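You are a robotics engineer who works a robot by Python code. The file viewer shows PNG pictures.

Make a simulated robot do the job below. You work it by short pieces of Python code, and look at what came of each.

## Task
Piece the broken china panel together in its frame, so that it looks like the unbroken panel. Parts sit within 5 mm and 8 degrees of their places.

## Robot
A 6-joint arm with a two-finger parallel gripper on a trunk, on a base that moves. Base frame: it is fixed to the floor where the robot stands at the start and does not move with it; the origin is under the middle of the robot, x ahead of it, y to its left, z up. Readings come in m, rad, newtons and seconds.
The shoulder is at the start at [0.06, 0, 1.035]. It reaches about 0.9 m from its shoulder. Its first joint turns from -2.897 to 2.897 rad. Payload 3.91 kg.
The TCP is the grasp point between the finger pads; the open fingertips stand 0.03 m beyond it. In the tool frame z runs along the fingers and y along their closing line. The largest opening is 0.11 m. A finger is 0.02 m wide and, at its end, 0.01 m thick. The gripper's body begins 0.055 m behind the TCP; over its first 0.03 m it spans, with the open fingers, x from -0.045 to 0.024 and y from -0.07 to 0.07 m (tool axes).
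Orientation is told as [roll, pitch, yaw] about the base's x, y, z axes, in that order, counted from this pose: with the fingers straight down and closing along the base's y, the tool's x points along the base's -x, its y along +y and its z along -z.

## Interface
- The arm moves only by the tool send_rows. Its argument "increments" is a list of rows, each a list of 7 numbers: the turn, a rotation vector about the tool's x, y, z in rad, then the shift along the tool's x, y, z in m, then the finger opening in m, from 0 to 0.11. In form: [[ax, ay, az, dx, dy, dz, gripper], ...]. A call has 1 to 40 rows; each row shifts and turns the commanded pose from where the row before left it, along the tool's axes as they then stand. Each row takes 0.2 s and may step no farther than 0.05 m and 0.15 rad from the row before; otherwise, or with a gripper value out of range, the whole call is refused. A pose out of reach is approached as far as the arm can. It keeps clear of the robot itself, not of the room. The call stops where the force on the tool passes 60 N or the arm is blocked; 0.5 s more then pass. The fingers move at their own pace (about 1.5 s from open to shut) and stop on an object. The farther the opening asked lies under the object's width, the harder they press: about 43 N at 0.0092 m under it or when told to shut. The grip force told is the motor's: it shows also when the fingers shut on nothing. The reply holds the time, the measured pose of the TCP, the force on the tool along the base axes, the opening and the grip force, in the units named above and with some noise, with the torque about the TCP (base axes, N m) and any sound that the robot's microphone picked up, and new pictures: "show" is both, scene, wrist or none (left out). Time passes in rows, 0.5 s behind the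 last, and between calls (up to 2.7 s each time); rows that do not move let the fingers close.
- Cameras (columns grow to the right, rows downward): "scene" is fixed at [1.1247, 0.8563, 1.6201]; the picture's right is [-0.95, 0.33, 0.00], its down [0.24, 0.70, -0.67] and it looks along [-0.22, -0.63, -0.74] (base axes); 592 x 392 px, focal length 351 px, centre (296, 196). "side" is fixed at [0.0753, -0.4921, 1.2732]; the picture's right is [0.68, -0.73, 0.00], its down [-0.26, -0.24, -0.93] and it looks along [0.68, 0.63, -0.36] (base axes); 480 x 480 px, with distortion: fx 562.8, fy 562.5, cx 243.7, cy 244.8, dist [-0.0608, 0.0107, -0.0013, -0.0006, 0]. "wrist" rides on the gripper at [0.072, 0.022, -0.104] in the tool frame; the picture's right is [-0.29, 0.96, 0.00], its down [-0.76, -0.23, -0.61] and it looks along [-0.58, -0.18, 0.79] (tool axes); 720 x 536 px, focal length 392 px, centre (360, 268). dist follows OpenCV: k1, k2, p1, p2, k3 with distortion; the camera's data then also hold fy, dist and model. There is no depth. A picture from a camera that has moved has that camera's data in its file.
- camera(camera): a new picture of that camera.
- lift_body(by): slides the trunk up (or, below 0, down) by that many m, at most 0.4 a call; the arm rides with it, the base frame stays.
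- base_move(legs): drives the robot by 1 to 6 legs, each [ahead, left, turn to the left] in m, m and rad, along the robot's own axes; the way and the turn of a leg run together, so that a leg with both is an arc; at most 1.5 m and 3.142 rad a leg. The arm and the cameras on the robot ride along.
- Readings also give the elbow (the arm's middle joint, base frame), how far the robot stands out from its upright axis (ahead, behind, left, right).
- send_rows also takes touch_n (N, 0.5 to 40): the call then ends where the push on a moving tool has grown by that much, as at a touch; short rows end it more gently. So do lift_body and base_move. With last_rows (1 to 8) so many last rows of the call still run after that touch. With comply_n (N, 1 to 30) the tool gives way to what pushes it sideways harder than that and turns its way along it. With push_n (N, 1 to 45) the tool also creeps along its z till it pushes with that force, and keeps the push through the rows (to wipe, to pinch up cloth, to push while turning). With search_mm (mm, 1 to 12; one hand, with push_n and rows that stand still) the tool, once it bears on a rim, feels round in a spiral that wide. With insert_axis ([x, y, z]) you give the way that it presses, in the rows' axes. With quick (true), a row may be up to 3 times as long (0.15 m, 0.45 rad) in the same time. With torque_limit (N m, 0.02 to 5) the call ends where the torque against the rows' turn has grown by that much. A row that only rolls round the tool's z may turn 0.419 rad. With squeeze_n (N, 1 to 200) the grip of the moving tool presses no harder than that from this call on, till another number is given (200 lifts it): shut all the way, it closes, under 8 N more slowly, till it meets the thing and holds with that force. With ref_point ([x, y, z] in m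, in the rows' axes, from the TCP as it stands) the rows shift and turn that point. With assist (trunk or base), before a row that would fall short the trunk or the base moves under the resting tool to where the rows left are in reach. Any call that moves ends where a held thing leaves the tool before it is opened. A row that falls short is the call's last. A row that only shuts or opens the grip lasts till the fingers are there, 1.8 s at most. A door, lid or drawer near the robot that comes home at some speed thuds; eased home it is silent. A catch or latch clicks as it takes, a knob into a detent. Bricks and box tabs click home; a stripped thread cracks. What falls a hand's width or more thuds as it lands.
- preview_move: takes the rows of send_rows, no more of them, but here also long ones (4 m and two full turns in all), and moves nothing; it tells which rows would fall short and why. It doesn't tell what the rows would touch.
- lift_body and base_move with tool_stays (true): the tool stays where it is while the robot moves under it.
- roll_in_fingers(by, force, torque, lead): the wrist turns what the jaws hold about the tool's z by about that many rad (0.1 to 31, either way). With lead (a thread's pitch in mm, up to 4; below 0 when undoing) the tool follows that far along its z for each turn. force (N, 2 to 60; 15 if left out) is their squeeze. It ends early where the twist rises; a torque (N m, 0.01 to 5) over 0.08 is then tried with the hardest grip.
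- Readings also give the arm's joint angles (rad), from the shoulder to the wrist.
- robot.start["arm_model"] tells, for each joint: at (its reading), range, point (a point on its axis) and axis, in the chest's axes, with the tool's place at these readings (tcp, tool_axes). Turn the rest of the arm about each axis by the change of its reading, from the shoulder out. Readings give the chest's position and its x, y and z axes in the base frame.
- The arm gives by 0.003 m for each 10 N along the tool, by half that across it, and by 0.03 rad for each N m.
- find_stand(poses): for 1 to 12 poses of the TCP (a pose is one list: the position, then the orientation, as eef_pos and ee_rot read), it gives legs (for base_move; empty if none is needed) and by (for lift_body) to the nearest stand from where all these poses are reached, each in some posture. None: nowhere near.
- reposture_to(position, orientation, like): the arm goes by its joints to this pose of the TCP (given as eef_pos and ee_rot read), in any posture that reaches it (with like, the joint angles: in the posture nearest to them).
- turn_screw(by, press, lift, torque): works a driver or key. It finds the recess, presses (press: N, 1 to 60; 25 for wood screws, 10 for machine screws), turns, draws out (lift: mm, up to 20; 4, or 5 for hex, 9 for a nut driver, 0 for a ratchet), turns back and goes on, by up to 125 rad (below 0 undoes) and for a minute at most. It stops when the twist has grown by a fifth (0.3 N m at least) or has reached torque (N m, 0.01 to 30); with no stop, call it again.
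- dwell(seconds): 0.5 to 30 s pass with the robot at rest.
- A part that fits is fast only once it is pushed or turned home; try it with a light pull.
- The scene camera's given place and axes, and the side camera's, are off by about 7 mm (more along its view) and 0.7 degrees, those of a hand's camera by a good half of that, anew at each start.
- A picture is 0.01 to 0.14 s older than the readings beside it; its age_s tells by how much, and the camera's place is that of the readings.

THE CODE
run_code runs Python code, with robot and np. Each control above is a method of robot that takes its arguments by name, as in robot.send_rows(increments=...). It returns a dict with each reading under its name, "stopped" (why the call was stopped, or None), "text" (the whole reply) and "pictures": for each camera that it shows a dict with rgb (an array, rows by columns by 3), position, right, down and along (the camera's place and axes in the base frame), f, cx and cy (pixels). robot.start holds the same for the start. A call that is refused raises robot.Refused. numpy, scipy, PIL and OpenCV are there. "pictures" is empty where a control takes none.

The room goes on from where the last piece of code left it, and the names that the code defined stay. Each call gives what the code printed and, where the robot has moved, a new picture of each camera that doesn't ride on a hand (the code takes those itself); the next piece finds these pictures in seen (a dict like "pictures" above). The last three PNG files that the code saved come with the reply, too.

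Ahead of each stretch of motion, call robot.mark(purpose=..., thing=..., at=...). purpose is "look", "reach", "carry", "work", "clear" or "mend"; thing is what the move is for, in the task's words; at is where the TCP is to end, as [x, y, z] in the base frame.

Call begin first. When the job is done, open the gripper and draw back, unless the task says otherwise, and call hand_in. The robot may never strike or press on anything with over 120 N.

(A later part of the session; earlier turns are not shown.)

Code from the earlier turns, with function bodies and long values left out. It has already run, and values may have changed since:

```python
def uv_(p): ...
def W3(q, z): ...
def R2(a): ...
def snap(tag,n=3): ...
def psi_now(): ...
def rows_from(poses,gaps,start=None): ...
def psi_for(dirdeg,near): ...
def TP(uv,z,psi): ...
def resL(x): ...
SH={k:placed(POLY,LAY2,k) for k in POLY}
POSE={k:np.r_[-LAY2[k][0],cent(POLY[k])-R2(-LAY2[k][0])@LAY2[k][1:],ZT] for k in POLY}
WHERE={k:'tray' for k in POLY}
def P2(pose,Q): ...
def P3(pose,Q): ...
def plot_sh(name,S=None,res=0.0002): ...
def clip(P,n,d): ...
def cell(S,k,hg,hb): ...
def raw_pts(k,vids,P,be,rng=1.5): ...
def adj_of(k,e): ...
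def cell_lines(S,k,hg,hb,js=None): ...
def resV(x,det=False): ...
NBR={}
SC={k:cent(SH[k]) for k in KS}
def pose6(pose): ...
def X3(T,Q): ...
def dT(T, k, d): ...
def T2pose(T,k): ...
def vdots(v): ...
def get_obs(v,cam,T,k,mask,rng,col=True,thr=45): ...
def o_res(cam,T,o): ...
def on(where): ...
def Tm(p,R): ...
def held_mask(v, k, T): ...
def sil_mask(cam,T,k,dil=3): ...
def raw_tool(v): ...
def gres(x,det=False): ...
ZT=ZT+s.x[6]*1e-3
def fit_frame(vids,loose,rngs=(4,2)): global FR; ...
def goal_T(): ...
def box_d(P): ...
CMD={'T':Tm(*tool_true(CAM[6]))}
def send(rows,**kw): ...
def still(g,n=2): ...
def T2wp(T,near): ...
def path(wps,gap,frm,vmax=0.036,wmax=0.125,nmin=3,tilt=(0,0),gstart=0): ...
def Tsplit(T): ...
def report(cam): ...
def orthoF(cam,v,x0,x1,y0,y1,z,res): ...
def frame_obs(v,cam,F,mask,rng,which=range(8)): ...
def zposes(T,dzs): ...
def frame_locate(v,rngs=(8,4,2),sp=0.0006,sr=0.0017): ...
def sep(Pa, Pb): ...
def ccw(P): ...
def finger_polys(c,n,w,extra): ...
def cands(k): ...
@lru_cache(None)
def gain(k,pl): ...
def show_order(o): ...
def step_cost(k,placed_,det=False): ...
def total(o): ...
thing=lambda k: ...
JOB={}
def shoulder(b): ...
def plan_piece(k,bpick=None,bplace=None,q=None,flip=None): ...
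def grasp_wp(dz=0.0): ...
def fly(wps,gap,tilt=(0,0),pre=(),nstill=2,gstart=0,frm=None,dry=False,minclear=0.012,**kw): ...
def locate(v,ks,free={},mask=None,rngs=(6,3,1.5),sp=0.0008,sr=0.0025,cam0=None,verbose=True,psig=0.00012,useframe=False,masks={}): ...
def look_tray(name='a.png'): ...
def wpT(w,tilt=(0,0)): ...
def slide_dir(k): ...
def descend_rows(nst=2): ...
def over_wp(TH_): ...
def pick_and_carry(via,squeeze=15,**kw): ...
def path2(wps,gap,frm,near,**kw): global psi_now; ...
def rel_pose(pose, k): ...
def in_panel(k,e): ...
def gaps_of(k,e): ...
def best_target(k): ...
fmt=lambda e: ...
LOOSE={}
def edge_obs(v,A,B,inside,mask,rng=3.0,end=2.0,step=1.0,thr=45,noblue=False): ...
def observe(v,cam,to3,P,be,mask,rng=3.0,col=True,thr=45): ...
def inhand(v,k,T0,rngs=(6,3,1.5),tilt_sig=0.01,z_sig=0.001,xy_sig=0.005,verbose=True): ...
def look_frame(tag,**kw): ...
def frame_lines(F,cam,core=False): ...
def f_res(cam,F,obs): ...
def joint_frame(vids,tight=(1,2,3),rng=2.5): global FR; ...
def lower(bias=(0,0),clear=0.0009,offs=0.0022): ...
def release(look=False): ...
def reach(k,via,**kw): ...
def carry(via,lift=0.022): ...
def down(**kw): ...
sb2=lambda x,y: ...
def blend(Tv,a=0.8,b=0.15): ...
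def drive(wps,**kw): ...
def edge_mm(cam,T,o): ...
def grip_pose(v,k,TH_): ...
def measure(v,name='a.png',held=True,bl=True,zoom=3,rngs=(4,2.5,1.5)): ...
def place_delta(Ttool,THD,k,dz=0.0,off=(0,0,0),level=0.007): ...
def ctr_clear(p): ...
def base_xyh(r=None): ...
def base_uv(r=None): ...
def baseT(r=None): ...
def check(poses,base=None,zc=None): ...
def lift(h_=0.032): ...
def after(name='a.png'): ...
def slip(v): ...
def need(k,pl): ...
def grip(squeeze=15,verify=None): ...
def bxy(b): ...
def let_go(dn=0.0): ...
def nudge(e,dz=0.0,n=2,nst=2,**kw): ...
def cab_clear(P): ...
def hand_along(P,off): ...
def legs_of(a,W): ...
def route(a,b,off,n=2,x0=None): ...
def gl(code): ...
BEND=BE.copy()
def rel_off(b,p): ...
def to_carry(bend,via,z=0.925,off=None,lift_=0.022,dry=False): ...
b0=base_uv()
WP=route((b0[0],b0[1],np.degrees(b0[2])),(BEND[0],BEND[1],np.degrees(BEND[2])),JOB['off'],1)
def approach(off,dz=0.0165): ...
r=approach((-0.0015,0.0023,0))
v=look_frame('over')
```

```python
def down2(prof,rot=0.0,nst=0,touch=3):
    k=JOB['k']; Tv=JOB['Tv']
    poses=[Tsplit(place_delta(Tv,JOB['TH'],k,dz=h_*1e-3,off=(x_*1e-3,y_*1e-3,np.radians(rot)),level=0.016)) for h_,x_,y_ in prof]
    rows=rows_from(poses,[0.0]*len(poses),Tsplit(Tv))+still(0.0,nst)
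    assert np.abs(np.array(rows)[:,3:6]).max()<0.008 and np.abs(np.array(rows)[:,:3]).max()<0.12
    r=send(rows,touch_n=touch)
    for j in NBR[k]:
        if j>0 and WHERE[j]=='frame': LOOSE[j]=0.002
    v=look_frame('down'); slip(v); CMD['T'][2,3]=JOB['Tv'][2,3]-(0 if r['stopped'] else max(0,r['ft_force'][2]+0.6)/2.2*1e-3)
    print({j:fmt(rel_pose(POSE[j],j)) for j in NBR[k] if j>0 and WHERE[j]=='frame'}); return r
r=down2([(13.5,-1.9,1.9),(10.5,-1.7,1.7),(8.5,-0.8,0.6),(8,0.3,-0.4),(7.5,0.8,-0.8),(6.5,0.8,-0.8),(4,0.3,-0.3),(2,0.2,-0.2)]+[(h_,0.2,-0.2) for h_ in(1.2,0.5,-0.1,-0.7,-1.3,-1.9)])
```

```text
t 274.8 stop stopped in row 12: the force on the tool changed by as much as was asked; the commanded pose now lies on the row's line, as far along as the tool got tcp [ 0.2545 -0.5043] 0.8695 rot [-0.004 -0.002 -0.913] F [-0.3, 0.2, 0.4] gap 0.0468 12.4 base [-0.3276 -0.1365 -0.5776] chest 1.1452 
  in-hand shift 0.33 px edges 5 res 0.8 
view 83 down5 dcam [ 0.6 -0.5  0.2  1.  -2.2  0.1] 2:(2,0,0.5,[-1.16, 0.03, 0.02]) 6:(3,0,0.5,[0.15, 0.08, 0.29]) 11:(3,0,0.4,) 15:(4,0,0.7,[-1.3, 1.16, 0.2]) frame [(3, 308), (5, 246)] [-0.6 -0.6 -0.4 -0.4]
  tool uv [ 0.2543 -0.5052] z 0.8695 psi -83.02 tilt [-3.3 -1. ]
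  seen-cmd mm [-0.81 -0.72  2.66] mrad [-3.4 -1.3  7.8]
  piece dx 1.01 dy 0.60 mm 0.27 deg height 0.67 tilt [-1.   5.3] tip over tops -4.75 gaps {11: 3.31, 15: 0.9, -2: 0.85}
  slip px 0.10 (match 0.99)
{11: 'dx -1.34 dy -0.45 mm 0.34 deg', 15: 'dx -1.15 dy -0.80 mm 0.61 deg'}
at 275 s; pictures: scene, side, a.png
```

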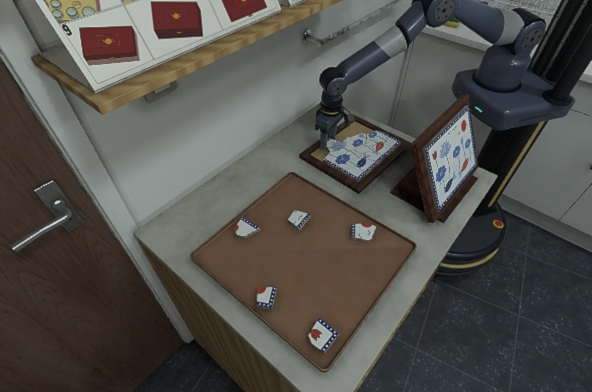

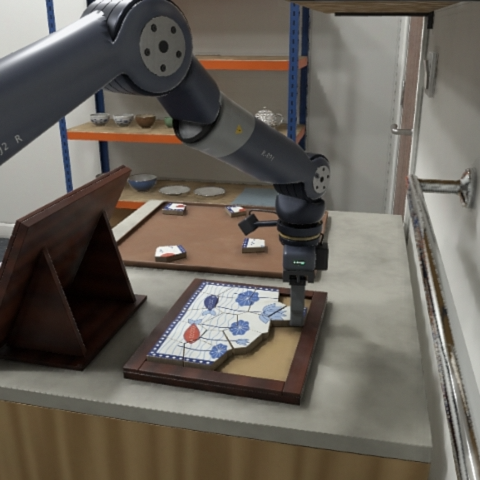

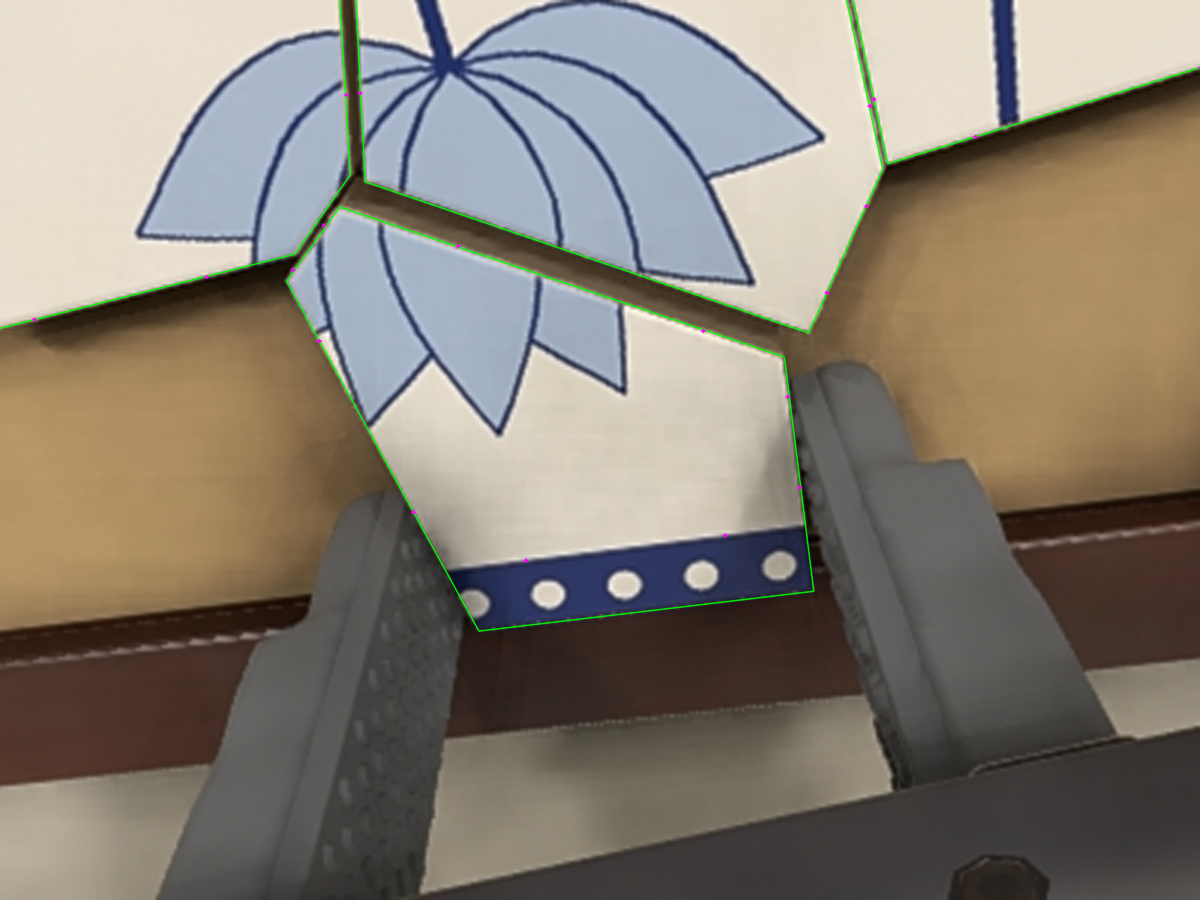

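```python
r=nudge((0.0,-0.0004,np.radians(0.25)),dz=0.0002,nst=1)
```

```text
[[0.0, 0.0, 0.17, 0.44, 0.59, -0.1], [0.0, 0.0, 0.17, 0.41, 0.58, -0.1]]
t 275.6 stop None tcp [ 0.255  -0.5029] 0.8704 rot [-0.006 -0.002 -0.913] F [-0.3, -0.5, -0.8] gap 0.0468 12.1 base [-0.3276 -0.1365 -0.5776] chest 1.1452 
  in-hand shift 0.94 px edges 5 res 0.6 SLIP?
view 84 down5 dcam [ 0.5 -0.2 -0.   1.3 -2.4  0.1] 2:(2,0,0.6,[-1.23, 0.04, 0.01]) 6:(3,0,0.4,[0.18, 0.09, 0.29]) 11:(3,0,0.3,) 15:(4,0,1.0,) frame [(3, 307), (5, 253)] [-0.9 -0.9 -0.5 -0.8]
  tool uv [ 0.2554 -0.5037] z 0.8697 psi -83.04 tilt [-4.8  0.1]
  seen-cmd mm [-0.12  0.37 -0.07] mrad [-4.4  0.   6.7]
  piece dx -0.00 dy -0.92 mm 0.25 deg height 0.81 tilt [0.1 6.8] tip over tops -4.61 gaps {11: 1.49, 15: 0.46, -2: 2.37}
at 276 s; pictures: scene, side, a.png
```

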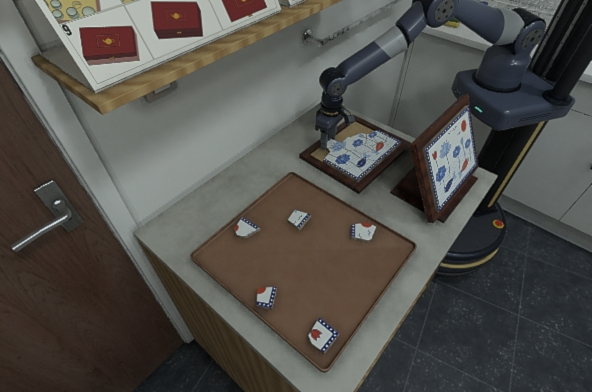

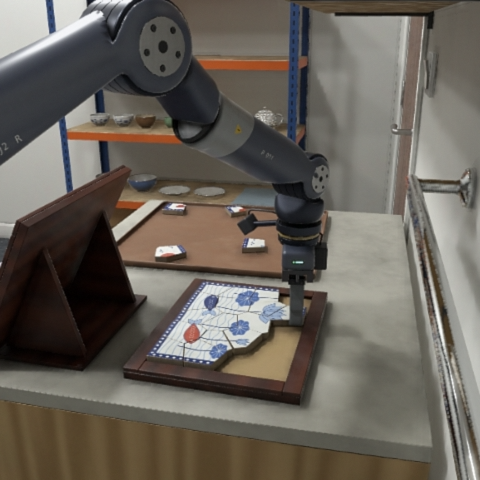

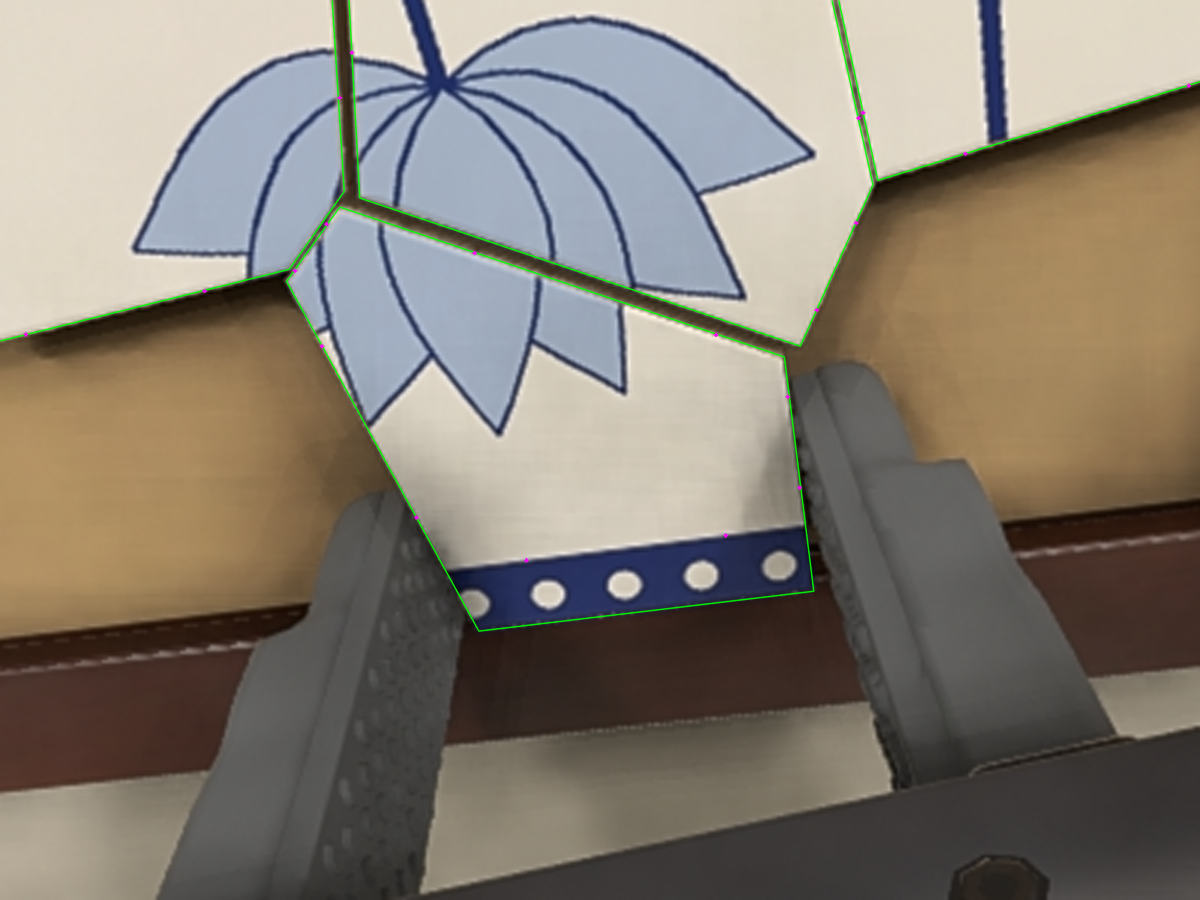

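```python
def let_go_high(dn=0.0,h_=0.046):
    rows,op=release(); p=CMD['T'][:3,3]; robot.mark(purpose='clear',thing=thing(JOB['k']),at=[p[0],p[1],p[2]+h_])
    rows=([[0,0,0,0,0,dn,0.0]] if dn>0 else [])+rows+[[0,0,0,0,0,-h_*f,op] for f in(0.07,0.23,0.35,0.25,0.1)]; return send(rows)
r=let_go_high(h_=0.052); v=after()
def back_route(u1,hd=-90):
    b0=base_uv(); off=rel_off(b0,uv_(CMD['T'][:3,3])); return route((b0[0],b0[1],np.degrees(b0[2])),(u1,0.289,hd),off,1)
for hd in (-90,-75,-60): print(hd,back_route(0.26,hd))
```

```text
t 277.4 stop None tcp [ 0.2561 -0.5039] 0.9218 rot [-0.006 -0.002 -0.913] F [-1.0, -0.1, 0.0] gap 0.0518 0.1 base [-0.3276 -0.1365 -0.5776] chest 1.1452 
view 85 after5 dcam [ 0.7 -0.7 -0.1  3.6  1.1 -0.6] 2:(4,0,0.3,[-1.28, 0.04, -0.01]) 5:(5,4,0.8,[0.24, -0.32, 0.02]) 6:(3,0,1.2,[0.33, 0.02, 0.19]) 10:(2,0,0.2,) 11:(4,0,1.3,) 15:(5,0,0.8,) frame [(1, 32), (3, 347), (5, 191)] [2.1 2.3 0.3 0.3 1.6 0.2]
  tool uv [ 0.2559 -0.5036] z 0.9208 psi -83.10 tilt [-1.7  4. ]
  seen-cmd mm [ 0.43  0.11 -0.83] mrad [-0.7  3.9  4.6]
   {5: 'dx -0.05 dy -0.52 mm 0.29 deg', 11: 'dx -1.32 dy -0.37 mm 0.27 deg', 15: 'dx -1.18 dy -0.80 mm 0.57 deg'} gaps {11: 1.77, 15: 0.74, -2: 1.97}
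base 0.907 hand 0.388 turn 57 cab 0.012 umin -0.328 hand v -0.504..-0.345 u min 0.111
-90 [(np.float64(-0.243), np.float64(0.247), np.float64(-60.022)), (np.float64(0.26), np.float64(0.289), np.float64(-90.0))]
base 0.924 hand 0.689 turn 42 cab 0.012 umin -0.328 hand v -0.504..-0.344 u min 0.037
-75 [(np.float64(-0.193), np.float64(0.305), np.float64(-71.417)), (np.float64(0.26), np.float64(0.289), np.float64(-75.0))]
base 0.935 hand 1.014 turn 75 cab 0.010 umin -0.328 hand v -0.504..-0.337 u min -0.042
-60 [(np.float64(-0.127), np.float64(0.347), np.float64(-83.846)), (np.float64(0.26), np.float64(0.289), np.float64(-60.0))]
at 277 s; pictures: scene, side, a.png
```

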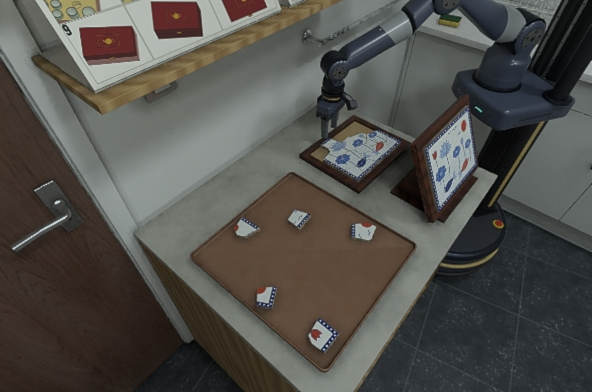

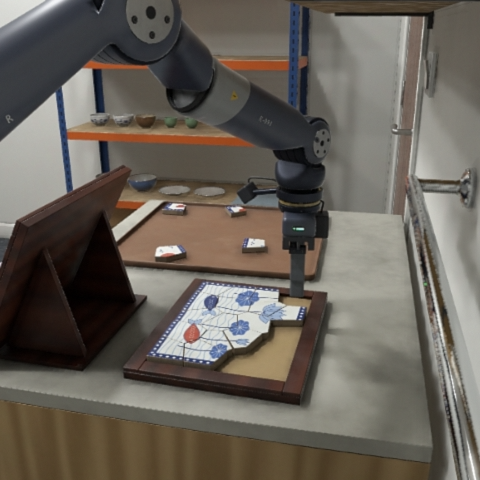

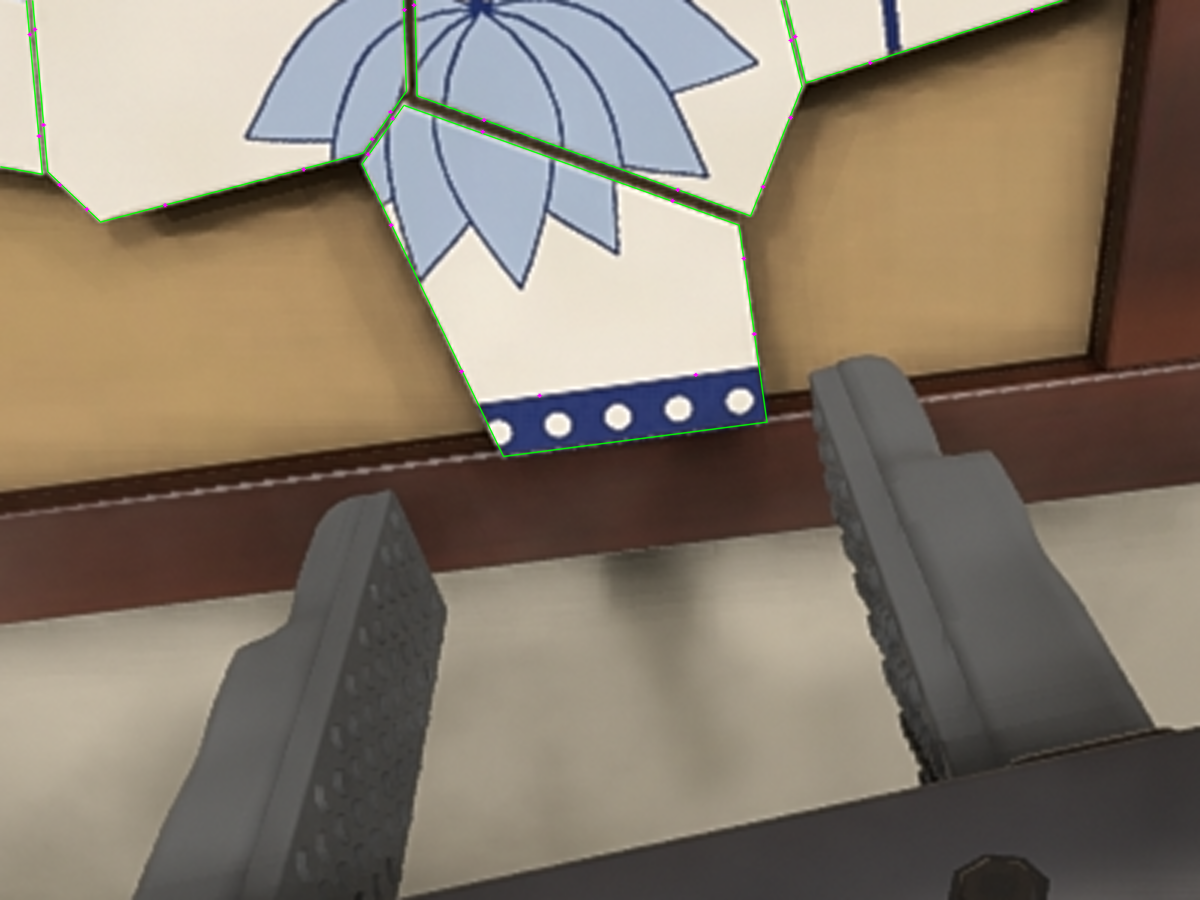

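```python
def back_route(u1,v1=0.303,hd=-90):
    b0=base_uv(); off=rel_off(b0,uv_(CMD['T'][:3,3])); return route((b0[0],b0[1],np.degrees(b0[2])),(u1,v1,hd),off,1)
def go_back(k,u1,v1=0.303,q=None):
    q=q or step_cost(k,set(on('frame')),True)[2]; robot.mark(purpose='reach',thing=thing(k),at=list(W3(P2(POSE[k],q['c']),ZT+0.026)))
    W_=back_route(u1,v1); print(W_); return drive(W_)
def end_stand(p,L=0.69,ue=-0.322):
    du=p[0]-ue; dv=-np.sqrt(L*L-du*du); return np.array([ue,p[1]-dv,np.arctan2(dv,du)])
r=go_back(1,0.28)
BEND=end_stand((0.307,-0.502),0.70); print(BEND,np.degrees(BEND[2])); plan_piece(1,bplace=BEND)
```

```text
base 0.922 hand 0.378 turn 57 cab 0.021 umin -0.328 hand v -0.504..-0.345 u min 0.127
[(np.float64(-0.254), np.float64(0.23), np.float64(-57.42)), (np.float64(0.28), np.float64(0.303), np.float64(-90.0))]
legs [[-0.21, 0.313, -0.425], [0.081, 0.54, -0.569]] clear to top edge 0.008 umin -0.328
  easel clearance hand 0.047 arm 0.079
t 282.8 stop None tcp [ 0.2911 -0.3863] 0.9225 rot [-0.005 -0.002 -1.905] F [-0.2, -0.5, -0.3] gap 0.0518 0.0 base [ 0.2803  0.3012 -1.5693] chest 1.1452 
  read-cmd [-2.   0.9  1.5]
[-0.322      -0.1948209  -0.45429317] -26.029081346888134
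1 w2-4(4) w 55.9 DROP pick [ 0.789 -0.107] reach 0.617 place [ 0.307 -0.502] reach 0.640 
  opts [[231.0, 0.0, -88.0, 90.0, 54.0, -116.0], [399.0, 180.0, 92.0, -90.0, -126.0, 64.0]]
at 283 s; pictures: scene, side
```

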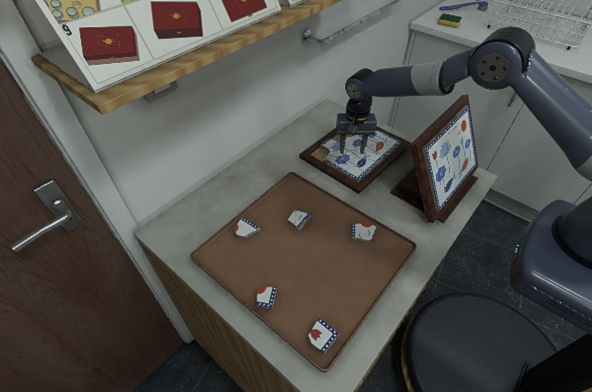

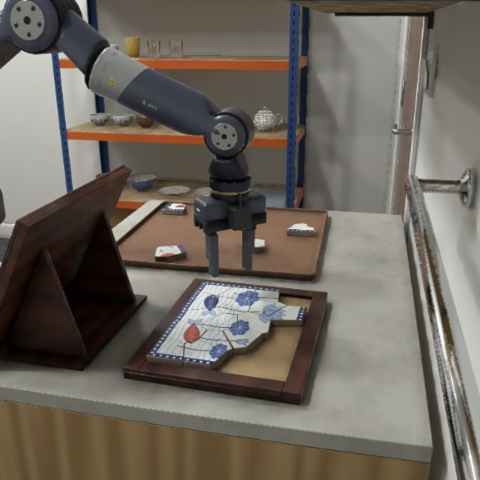

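```python
r=reach(1,via=[(0.55,-0.28,0.915,0.5)],bplace=BEND); v=look_tray()
```

```text
1 w2-4(4) w 55.9 DROP pick [ 0.789 -0.107] reach 0.617 place [ 0.307 -0.502] reach 0.640 
  opts [[231.0, 0.0, -88.0, 90.0, 54.0, -116.0], [399.0, 180.0, 92.0, -90.0, -126.0, 64.0]]
  check: ik err 0.0000 hand 0.075 arm 0.089 elbow 0.79 q7 0.94
t 287.2 stop None tcp [ 0.7879 -0.1036] 0.8773 rot [-0.006  0.002 -0.994] F [-0.4, 0.5, 0.3] gap 0.0689 0.0 base [ 0.2791  0.3018 -1.5692] chest 1.1458 
view 86 pre1 dcam [-0.2  0.7  0.4  0.5  2.9 -0.1] 1:(5,10,0.5,) frame [] []
  tool uv [ 0.7874 -0.1024] z 0.8773 psi -87.74 tilt [-1.3  8.2]
  seen-cmd mm [-1.86  4.67 -2.11] mrad [-1.3  8.2  6.9]
at 287 s; pictures: scene, side, a.png
```

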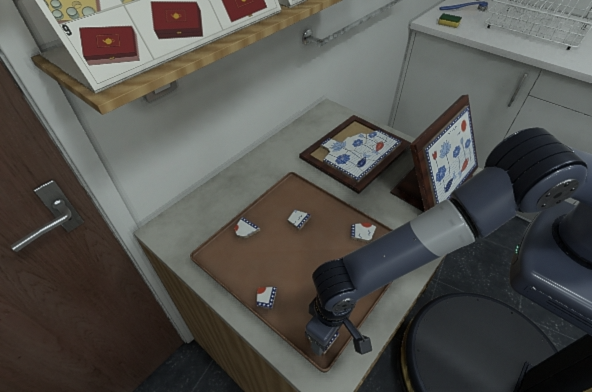

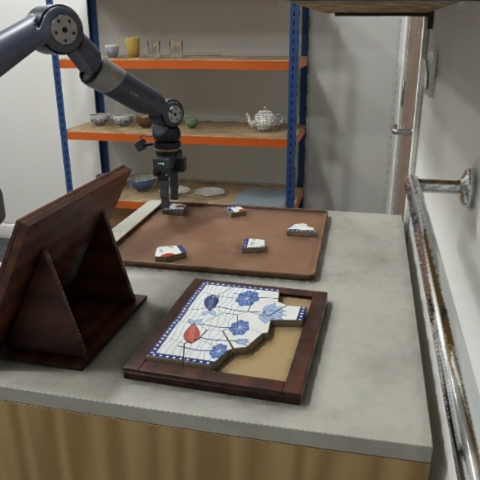

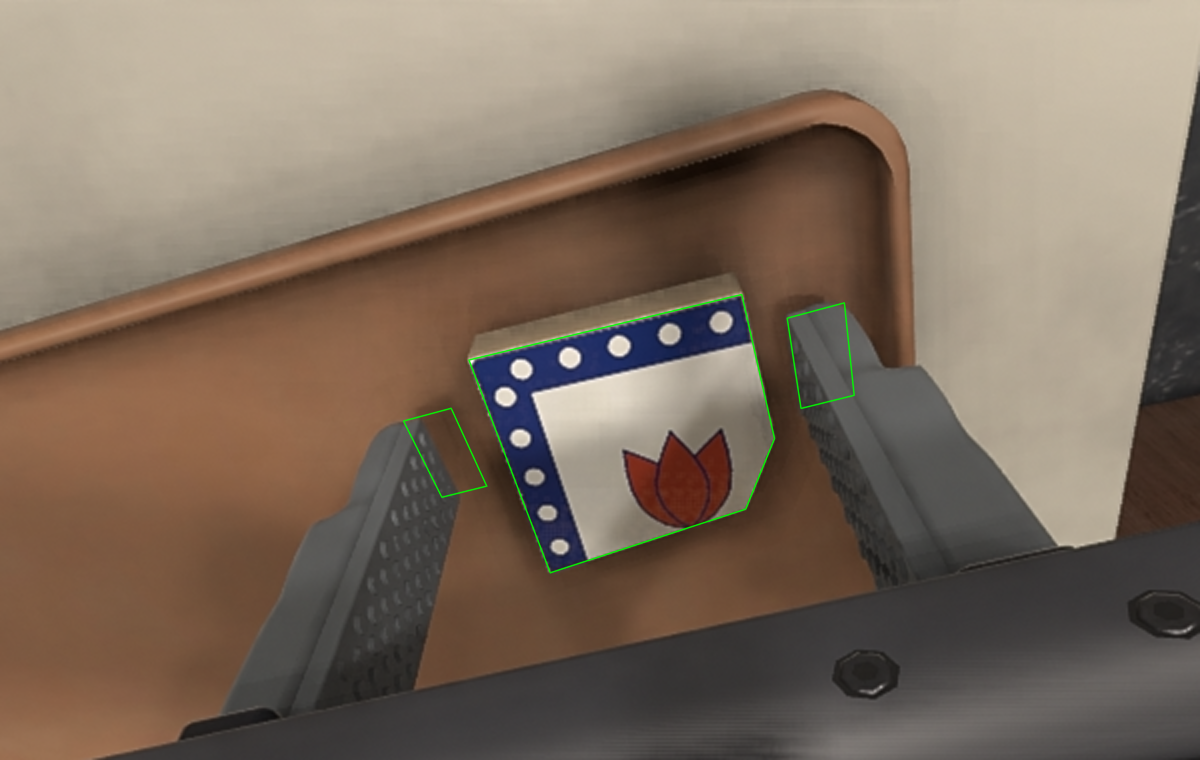

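```python
grip()
```

```text
t 288.3 stop None tcp [ 0.7899 -0.1075] 0.864 rot [-0.006  0.002 -0.994] F [0.3, 0.1, 0.8] gap 0.0689 0.0 base [ 0.2791  0.3018 -1.5692] chest 1.1458 
  height error 0.14 mm
t 289.9 stop None tcp [ 0.7897 -0.1074] 0.8643 rot [-0.004 -0.006 -0.995] F [0.6, -0.2, 2.0] gap 0.0556 12.3 base [ 0.2792  0.3018 -1.5693] chest 1.1458 
view 88 grip1 dcam [ 0.  -0.   0.2  3.6  2.6  0. ] 1:(5,10,0.5,[-0.38, 0.58, 0.01]) frame [] []
  tool uv [ 0.79   -0.1073] z 0.8636 psi -87.82 tilt [-2.9  2.7]
  in hand: centre [-7.55 -1.58 26.26] normal [-1.  -3.8] moved on closing [0.55 0.25] -0.05 edges [(0, '', [0.01, 0.02]), (1, '', [-0.01, 0.01]), (2, '', [-0.07, 0.01]), (3, '', [-0.1, -0.1]), (4, '', [0.07, 0.07])]
  seen-cmd mm [ 0.74 -0.16  0.24] mrad [-2.9  2.7  4.6]
  depth 3.74
at 290 s; pictures: scene, side, b.png
```

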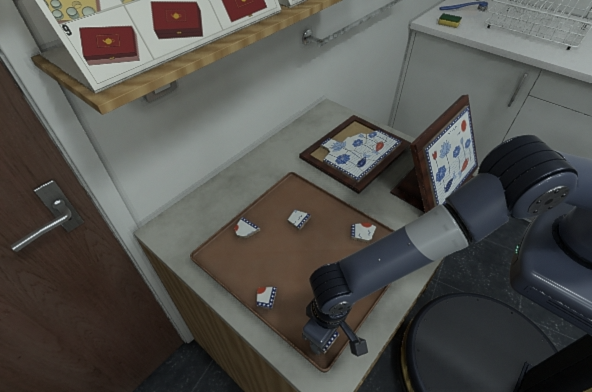

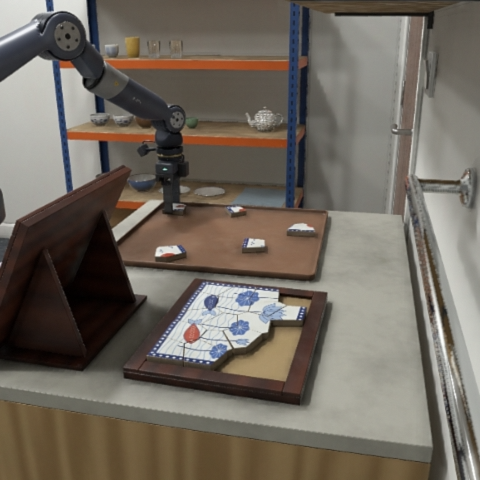

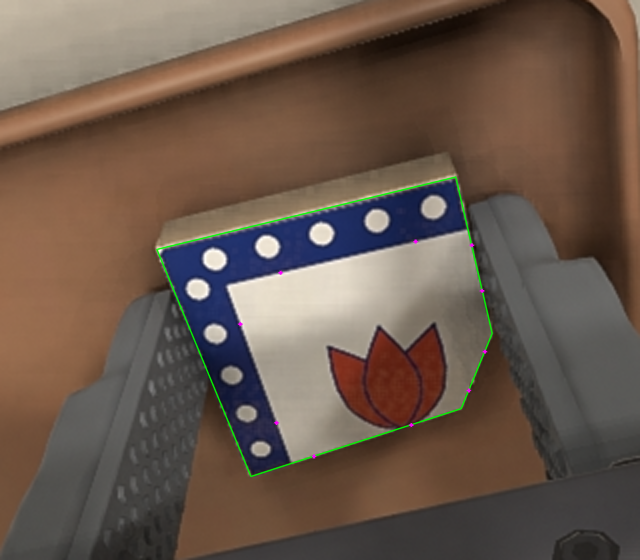

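```python
def trip(via,L=0.69,p=None):
    global BEND
    k=JOB['k']; w,tl=over_wp(JOB['TH']); BEND=end_stand(w,L) if p is None else p
    r=to_carry(BEND,via,z=0.92); assert r['stopped'] is None
    b0=base_uv(); W_=route((b0[0],b0[1],np.degrees(b0[2])),(BEND[0],BEND[1],np.degrees(BEND[2])),rel_off(b0,uv_(CMD['T'][:3,3])),1); print(W_)
    v=snap('carry%d'%k); s=slip(v); assert s<0.6,'slip'
    r=drive(W_); v=look_frame('high'); slip(v); return r
r=trip([(0.68,-0.2,0.91,0.2)],L=0.70)
```

```text
off [ 0.7 -0. ] carry at [ 0.28  -0.398] psi -88 -> 26
  check: ik err 0.0000 hand 0.064 arm 0.088 elbow 0.68 q7 2.03
t 294.5 stop None tcp [ 0.2819 -0.4009] 0.9233 rot [0.007 0.004 0.997] F [-0.4, -0.5, -0.6] gap 0.0556 12.2 base [ 0.28    0.302  -1.5692] chest 1.1452 
base 0.985 hand 0.368 turn 64 cab 0.022 umin -0.326 hand v -0.505..-0.345 u min 0.152
[(np.float64(-0.257), np.float64(0.223), np.float64(-54.188)), (np.float64(-0.322), np.float64(-0.2), np.float64(-25.715))]
  slip px 0.17 (match 0.98)
legs [[-0.092, -0.544, 0.623], [0.224, -0.37, 0.497]] clear to top edge 0.007 umin -0.326
  easel clearance hand 0.070 arm 0.077
t 299.9 stop None tcp [ 0.3157 -0.5042] 0.9223 rot [0.004 0.007 2.12 ] F [-0.7, 0.2, -0.7] gap 0.0556 12.4 base [-0.3196 -0.2035 -0.4432] chest 1.1456 
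  read-cmd [2.5 1.9 2.3]
  in-hand shift 0.47 px edges 4 res 0.6 
view 90 high1 dcam [ 1.2 -1.  -0.3  0.1  2.3 -0.1] 2:(5,0,0.5,) 5:(4,4,0.9,) 6:(2,0,1.4,[-0.01, 0.02, -1.04]) 7:(3,1,0.6,[-0.17, 0.03, -0.17]) 10:(1,0,0.3,[0.16, -0.08, 0.04]) 11:(2,0,0.6,[0.16, 0.31, 0.07]) 15:(6,0,2.0,) 20:(4,0,0.4,[-0.02, 0.19, 0.03]) frame [(5, 91)] [1.3 0.2]
  tool uv [ 0.3158 -0.5057] z 0.9213 psi 90.75 tilt [-7.9  2.4]
  seen-cmd mm [ 1.01 -1.34 -0.28] mrad [-7.9  2.4 -0.6]
  piece dx -8.80 dy 3.66 mm 0.28 deg height 50.75 tilt [ 5.2 10.8] tip over tops 47.06 gaps {6: 6.43, 11: 9.72, 5: 9.74, -2: -2.27, -3: -7.08}
  slip px 0.20 (match 0.77)
at 300 s; pictures: scene, side, a.png
```

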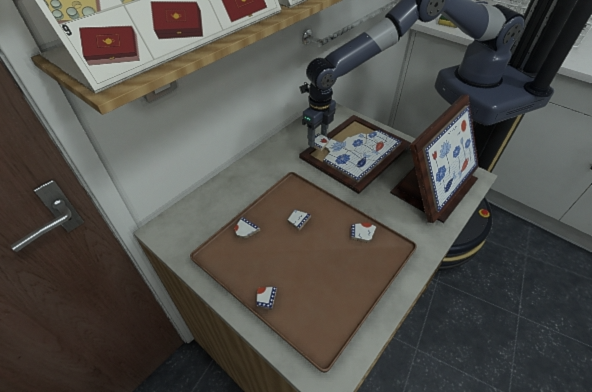

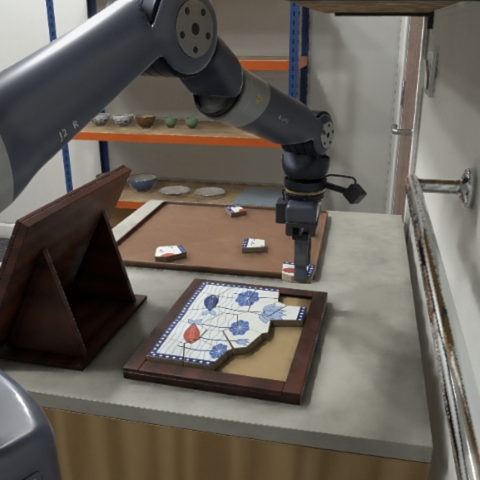

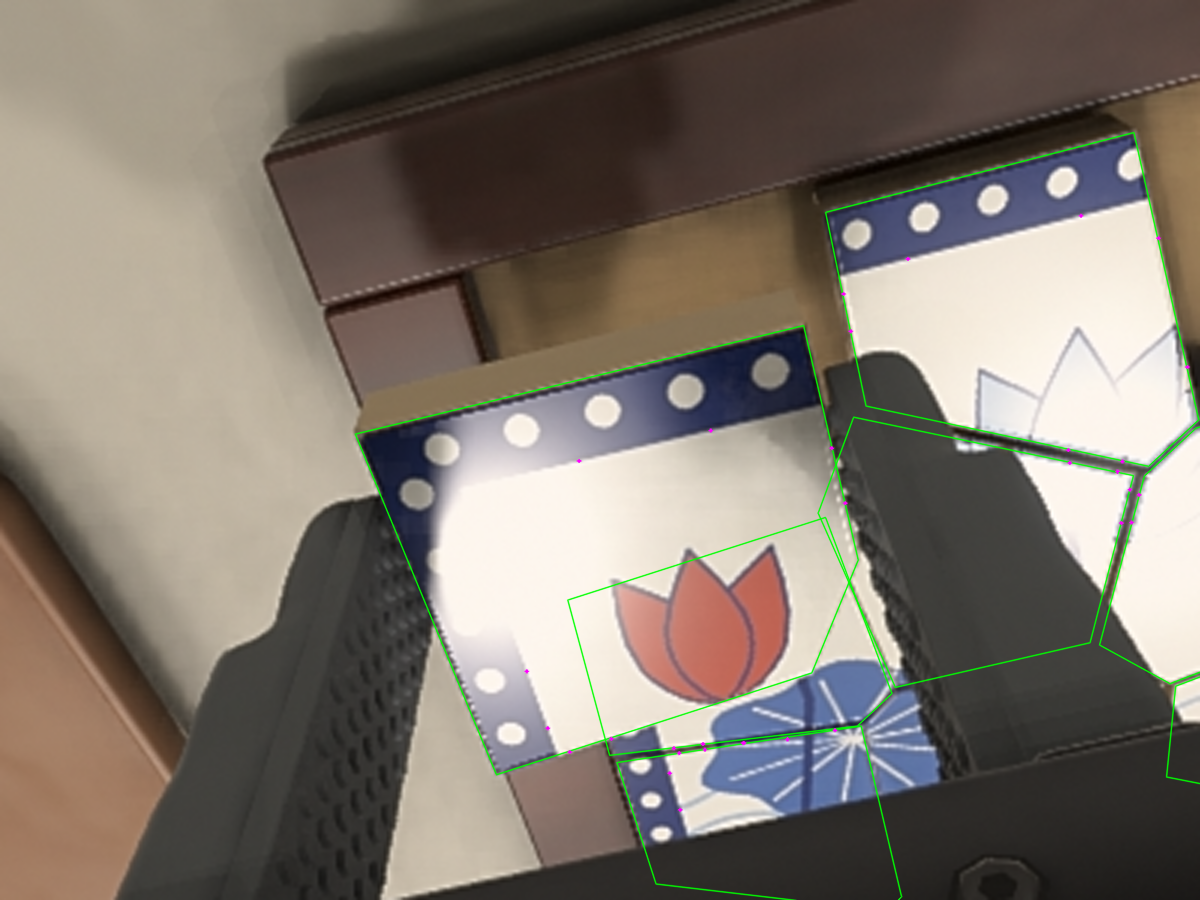

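```python
r=approach((*(0.0025*slide_dir(1)),0)); v=look_frame('over'); slip(v)
e=best_target(1); print(fmt(e),{j:round(float(g)*1e3,2) for j,g in gaps_of(1,e).items()},slide_dir(1))
for j in (6,11,5): print(j,fmt(rel_pose(POSE[j],j)))
```

```text
check: ik err 0.0000 hand 0.254 arm 0.158 elbow 0.67 q7 2.03
t 301.2 stop None tcp [ 0.3086 -0.5043] 0.8875 rot [0.005 0.004 2.121] F [-0.1, 0.1, -1.8] gap 0.0556 12.0 base [-0.3196 -0.2034 -0.4435] chest 1.1456 
  in-hand shift 0.53 px edges 5 res 0.6 
view 91 over1 dcam [ 0.9 -0.9 -0.1  3.3  0.  -1.7] 2:(2,0,0.1,) 5:(2,0,0.2,) 6:(2,1,0.5,[0.25, 0.37, 0.06]) 11:(1,0,0.1,) 15:(3,0,1.8,) frame [(5, 108)] [-1.4 -3.2]
  tool uv [ 0.3089 -0.5041] z 0.8872 psi 90.67 tilt [-3.6  1.6]
  seen-cmd mm [ 0.23 -0.52  0.15] mrad [-5.   2.9  3.4]
  piece dx -1.96 dy 2.21 mm 0.20 deg height 16.61 tilt [4.3 6.4] tip over tops 12.89 gaps {6: 3.96, 11: 2.94, 5: 3.02, -2: -0.78, -3: -0.2}
  slip px 0.20 (match 0.77)
dx -0.53 dy 0.20 mm 0.13 deg {6: 1.79, 11: 0.76, 5: 1.72, -2: 1.26, -3: 1.25} [-0.76604444  0.64278761]
6 dx -0.37 dy -0.44 mm -0.20 deg
11 dx -1.32 dy -0.37 mm 0.27 deg
5 dx -0.00 dy -0.39 mm 0.25 deg
at 301 s; pictures: scene, side, a.png
```

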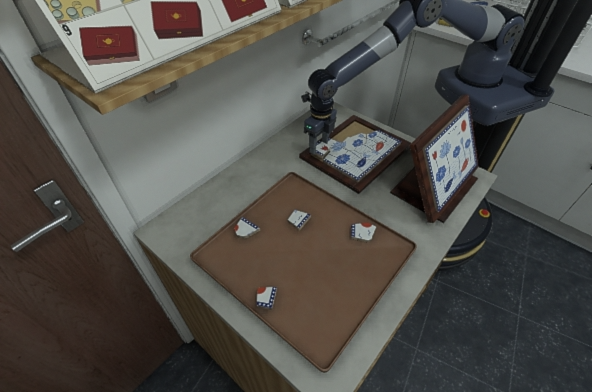

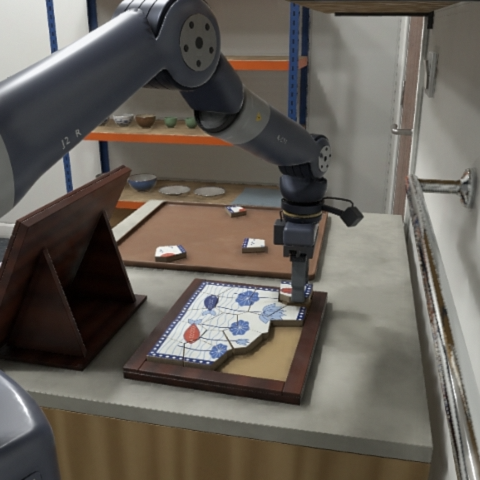

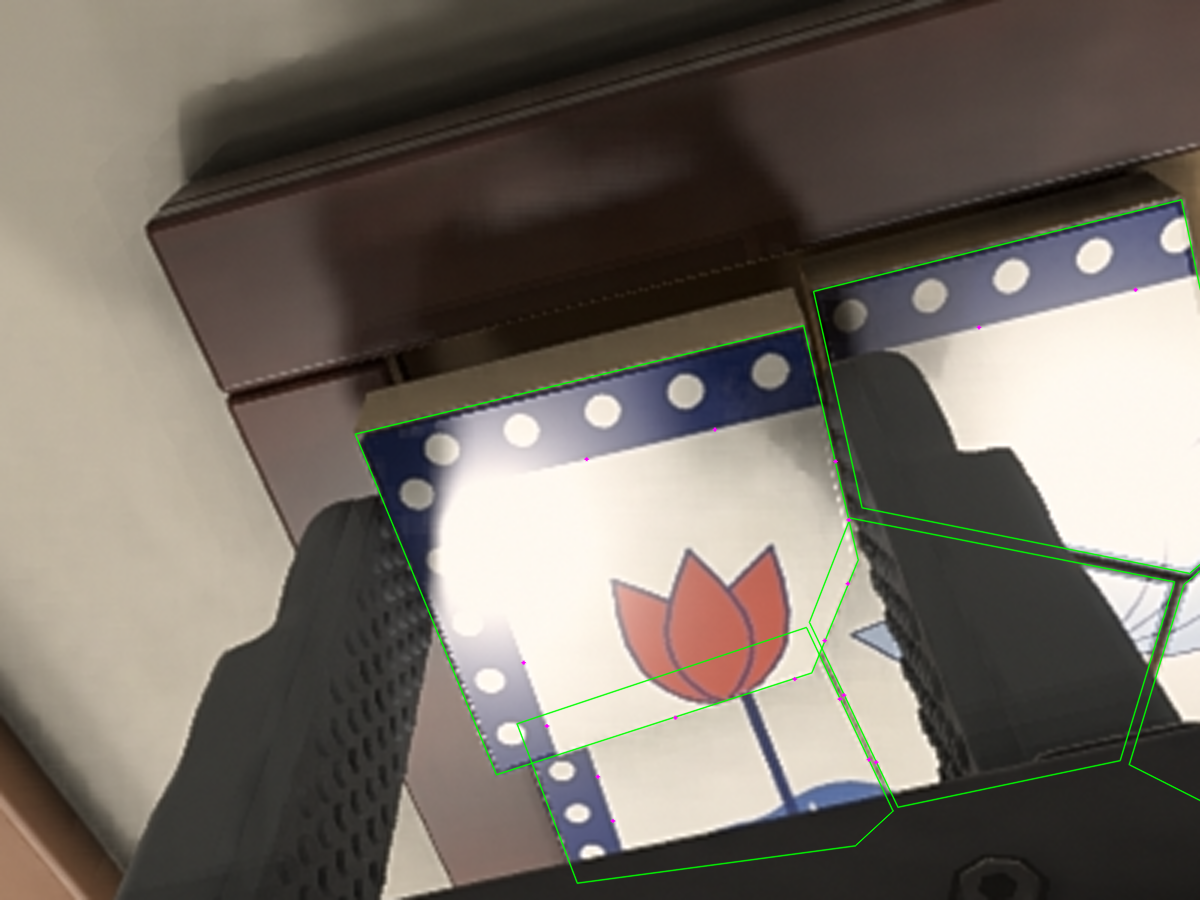

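```python
r=down2([(13.5,-1.9,1.8),(11.5,-1.9,1.7),(9.5,-1.7,1.5),(8.2,-1.0,0.7),(7.4,-0.4,0.0),(6.7,-0.3,-0.15),(5.8,-0.3,-0.15),(5.1,-0.3,-0.15)],rot=0.15,nst=2)
```

```text
t 303.4 stop None tcp [ 0.3076 -0.5005] 0.8761 rot [0.006 0.006 2.119] F [0.2, 0.7, -0.2] gap 0.0556 12.2 base [-0.3196 -0.2035 -0.4435] chest 1.1456 
  in-hand shift 0.72 px edges 4 res 0.7 
view 92 down1 dcam [ 0.9 -1.6  0.2  1.8  1.  -0.4] 2:(2,0,0.1,) 5:(2,0,0.2,) 6:(2,1,0.3,[0.39, -0.02, 0.14]) 11:(1,0,0.0,[-0.27, -0.24, 0.07]) 15:(3,0,1.8,) frame [(5, 105)] [-0.3 -1. ]
  tool uv [ 0.3071 -0.5015] z 0.8755 psi 90.68 tilt [-6.1  2.6]
  seen-cmd mm [-0.22  0.06 -0.12] mrad [-6.8  3.5  3.8]
  piece dx -0.06 dy -0.32 mm 0.20 deg height 4.94 tilt [5.3 9. ] tip over tops 1.23 gaps {6: 1.18, 11: 0.11, 5: 1.32, -2: 1.74, -3: 1.69}
  slip px 0.20 (match 0.77)
{6: 'dx -0.37 dy -0.44 mm -0.20 deg', 11: 'dx -1.32 dy -0.37 mm 0.27 deg', 5: 'dx -0.00 dy -0.39 mm 0.25 deg'}
at 303 s; pictures: scene, side, a.png
```

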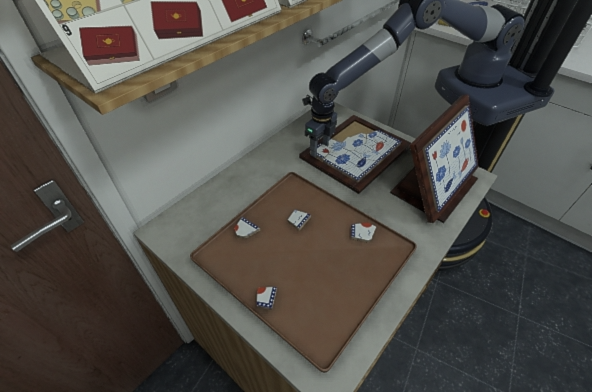

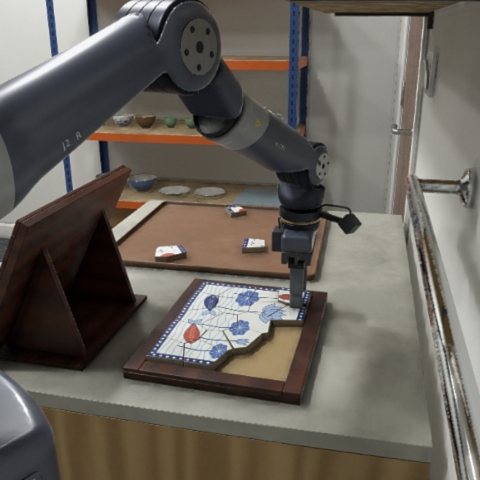

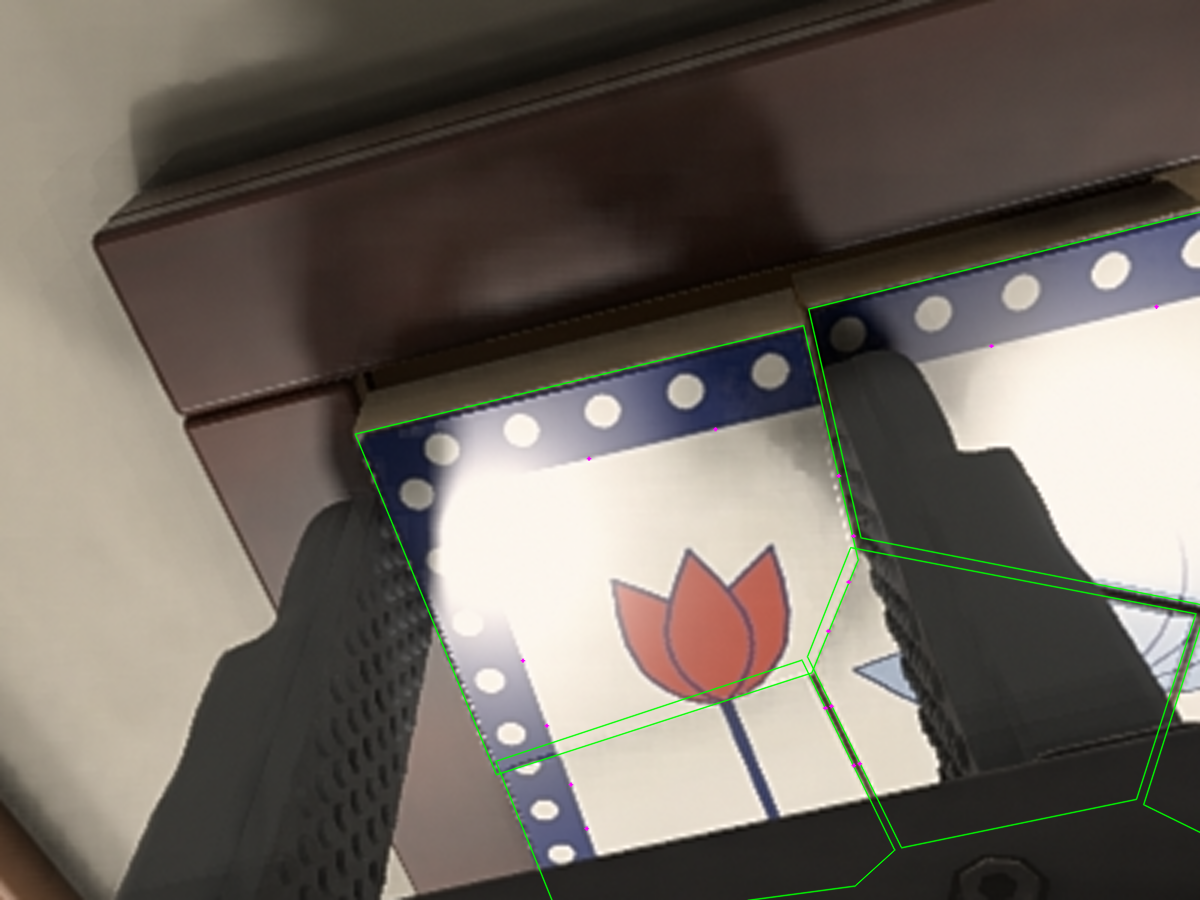

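```python
def let_go_high(dn=0.0,h_=0.046):
    rows,op=release(); p=CMD['T'][:3,3]; robot.mark(purpose='clear',thing=thing(JOB['k']),at=[p[0],p[1],p[2]+h_])
    rows=([[0,0,0,0,0,dn,0.0]] if dn else [])+rows+[[0,0,0,0,0,-h_*f,op] for f in(0.07,0.23,0.35,0.25,0.1)]; return send(rows)
r=let_go_high(dn=-0.0006); LOOSE.update({5:0.002,11:0.002,6:0.001}); v=after()
```

```text
t 305.5 stop None tcp [ 0.3086 -0.5008] 0.9231 rot [0.006 0.009 2.111] F [-0.8, 1.0, 0.3] gap 0.062 0.0 base [-0.3196 -0.2034 -0.4435] chest 1.1456 
view 93 after1 dcam [ 0.2 -1.1 -2.1  1.3  0.6 -0.5] 1:(5,5,0.5,[-0.25, 0.23, -0.13]) 2:(5,0,0.7,) 5:(4,4,0.7,) 6:(5,0,0.9,[0.01, 0.22, 0.17]) 7:(3,1,0.6,) 10:(1,0,0.4,[0.17, -0.08, 0.08]) 11:(3,0,0.6,[-0.81, -0.01, -0.29]) 15:(4,0,1.6,[-0.2, -0.15, 0.04]) 20:(2,0,0.6,[0.03, 0.19, -0.02]) frame [(5, 170)] [-0.  -1.3]
  tool uv [ 0.3072 -0.5014] z 0.9205 psi 90.20 tilt [-8.5  2.2]
  seen-cmd mm [ 0.01  0.09 -1.44] mrad [-8.2  2.5 -5.1]
   {1: 'dx 0.05 dy -0.64 mm -0.04 deg', 6: 'dx -0.37 dy -0.44 mm -0.20 deg', 11: 'dx -1.32 dy -0.37 mm 0.27 deg', 5: 'dx 0.01 dy -0.28 mm 0.33 deg'} gaps {6: 0.97, 11: -0.15, 5: 1.11, -2: 2.15, -3: 1.87}
at 306 s; pictures: scene, side, a.png
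```

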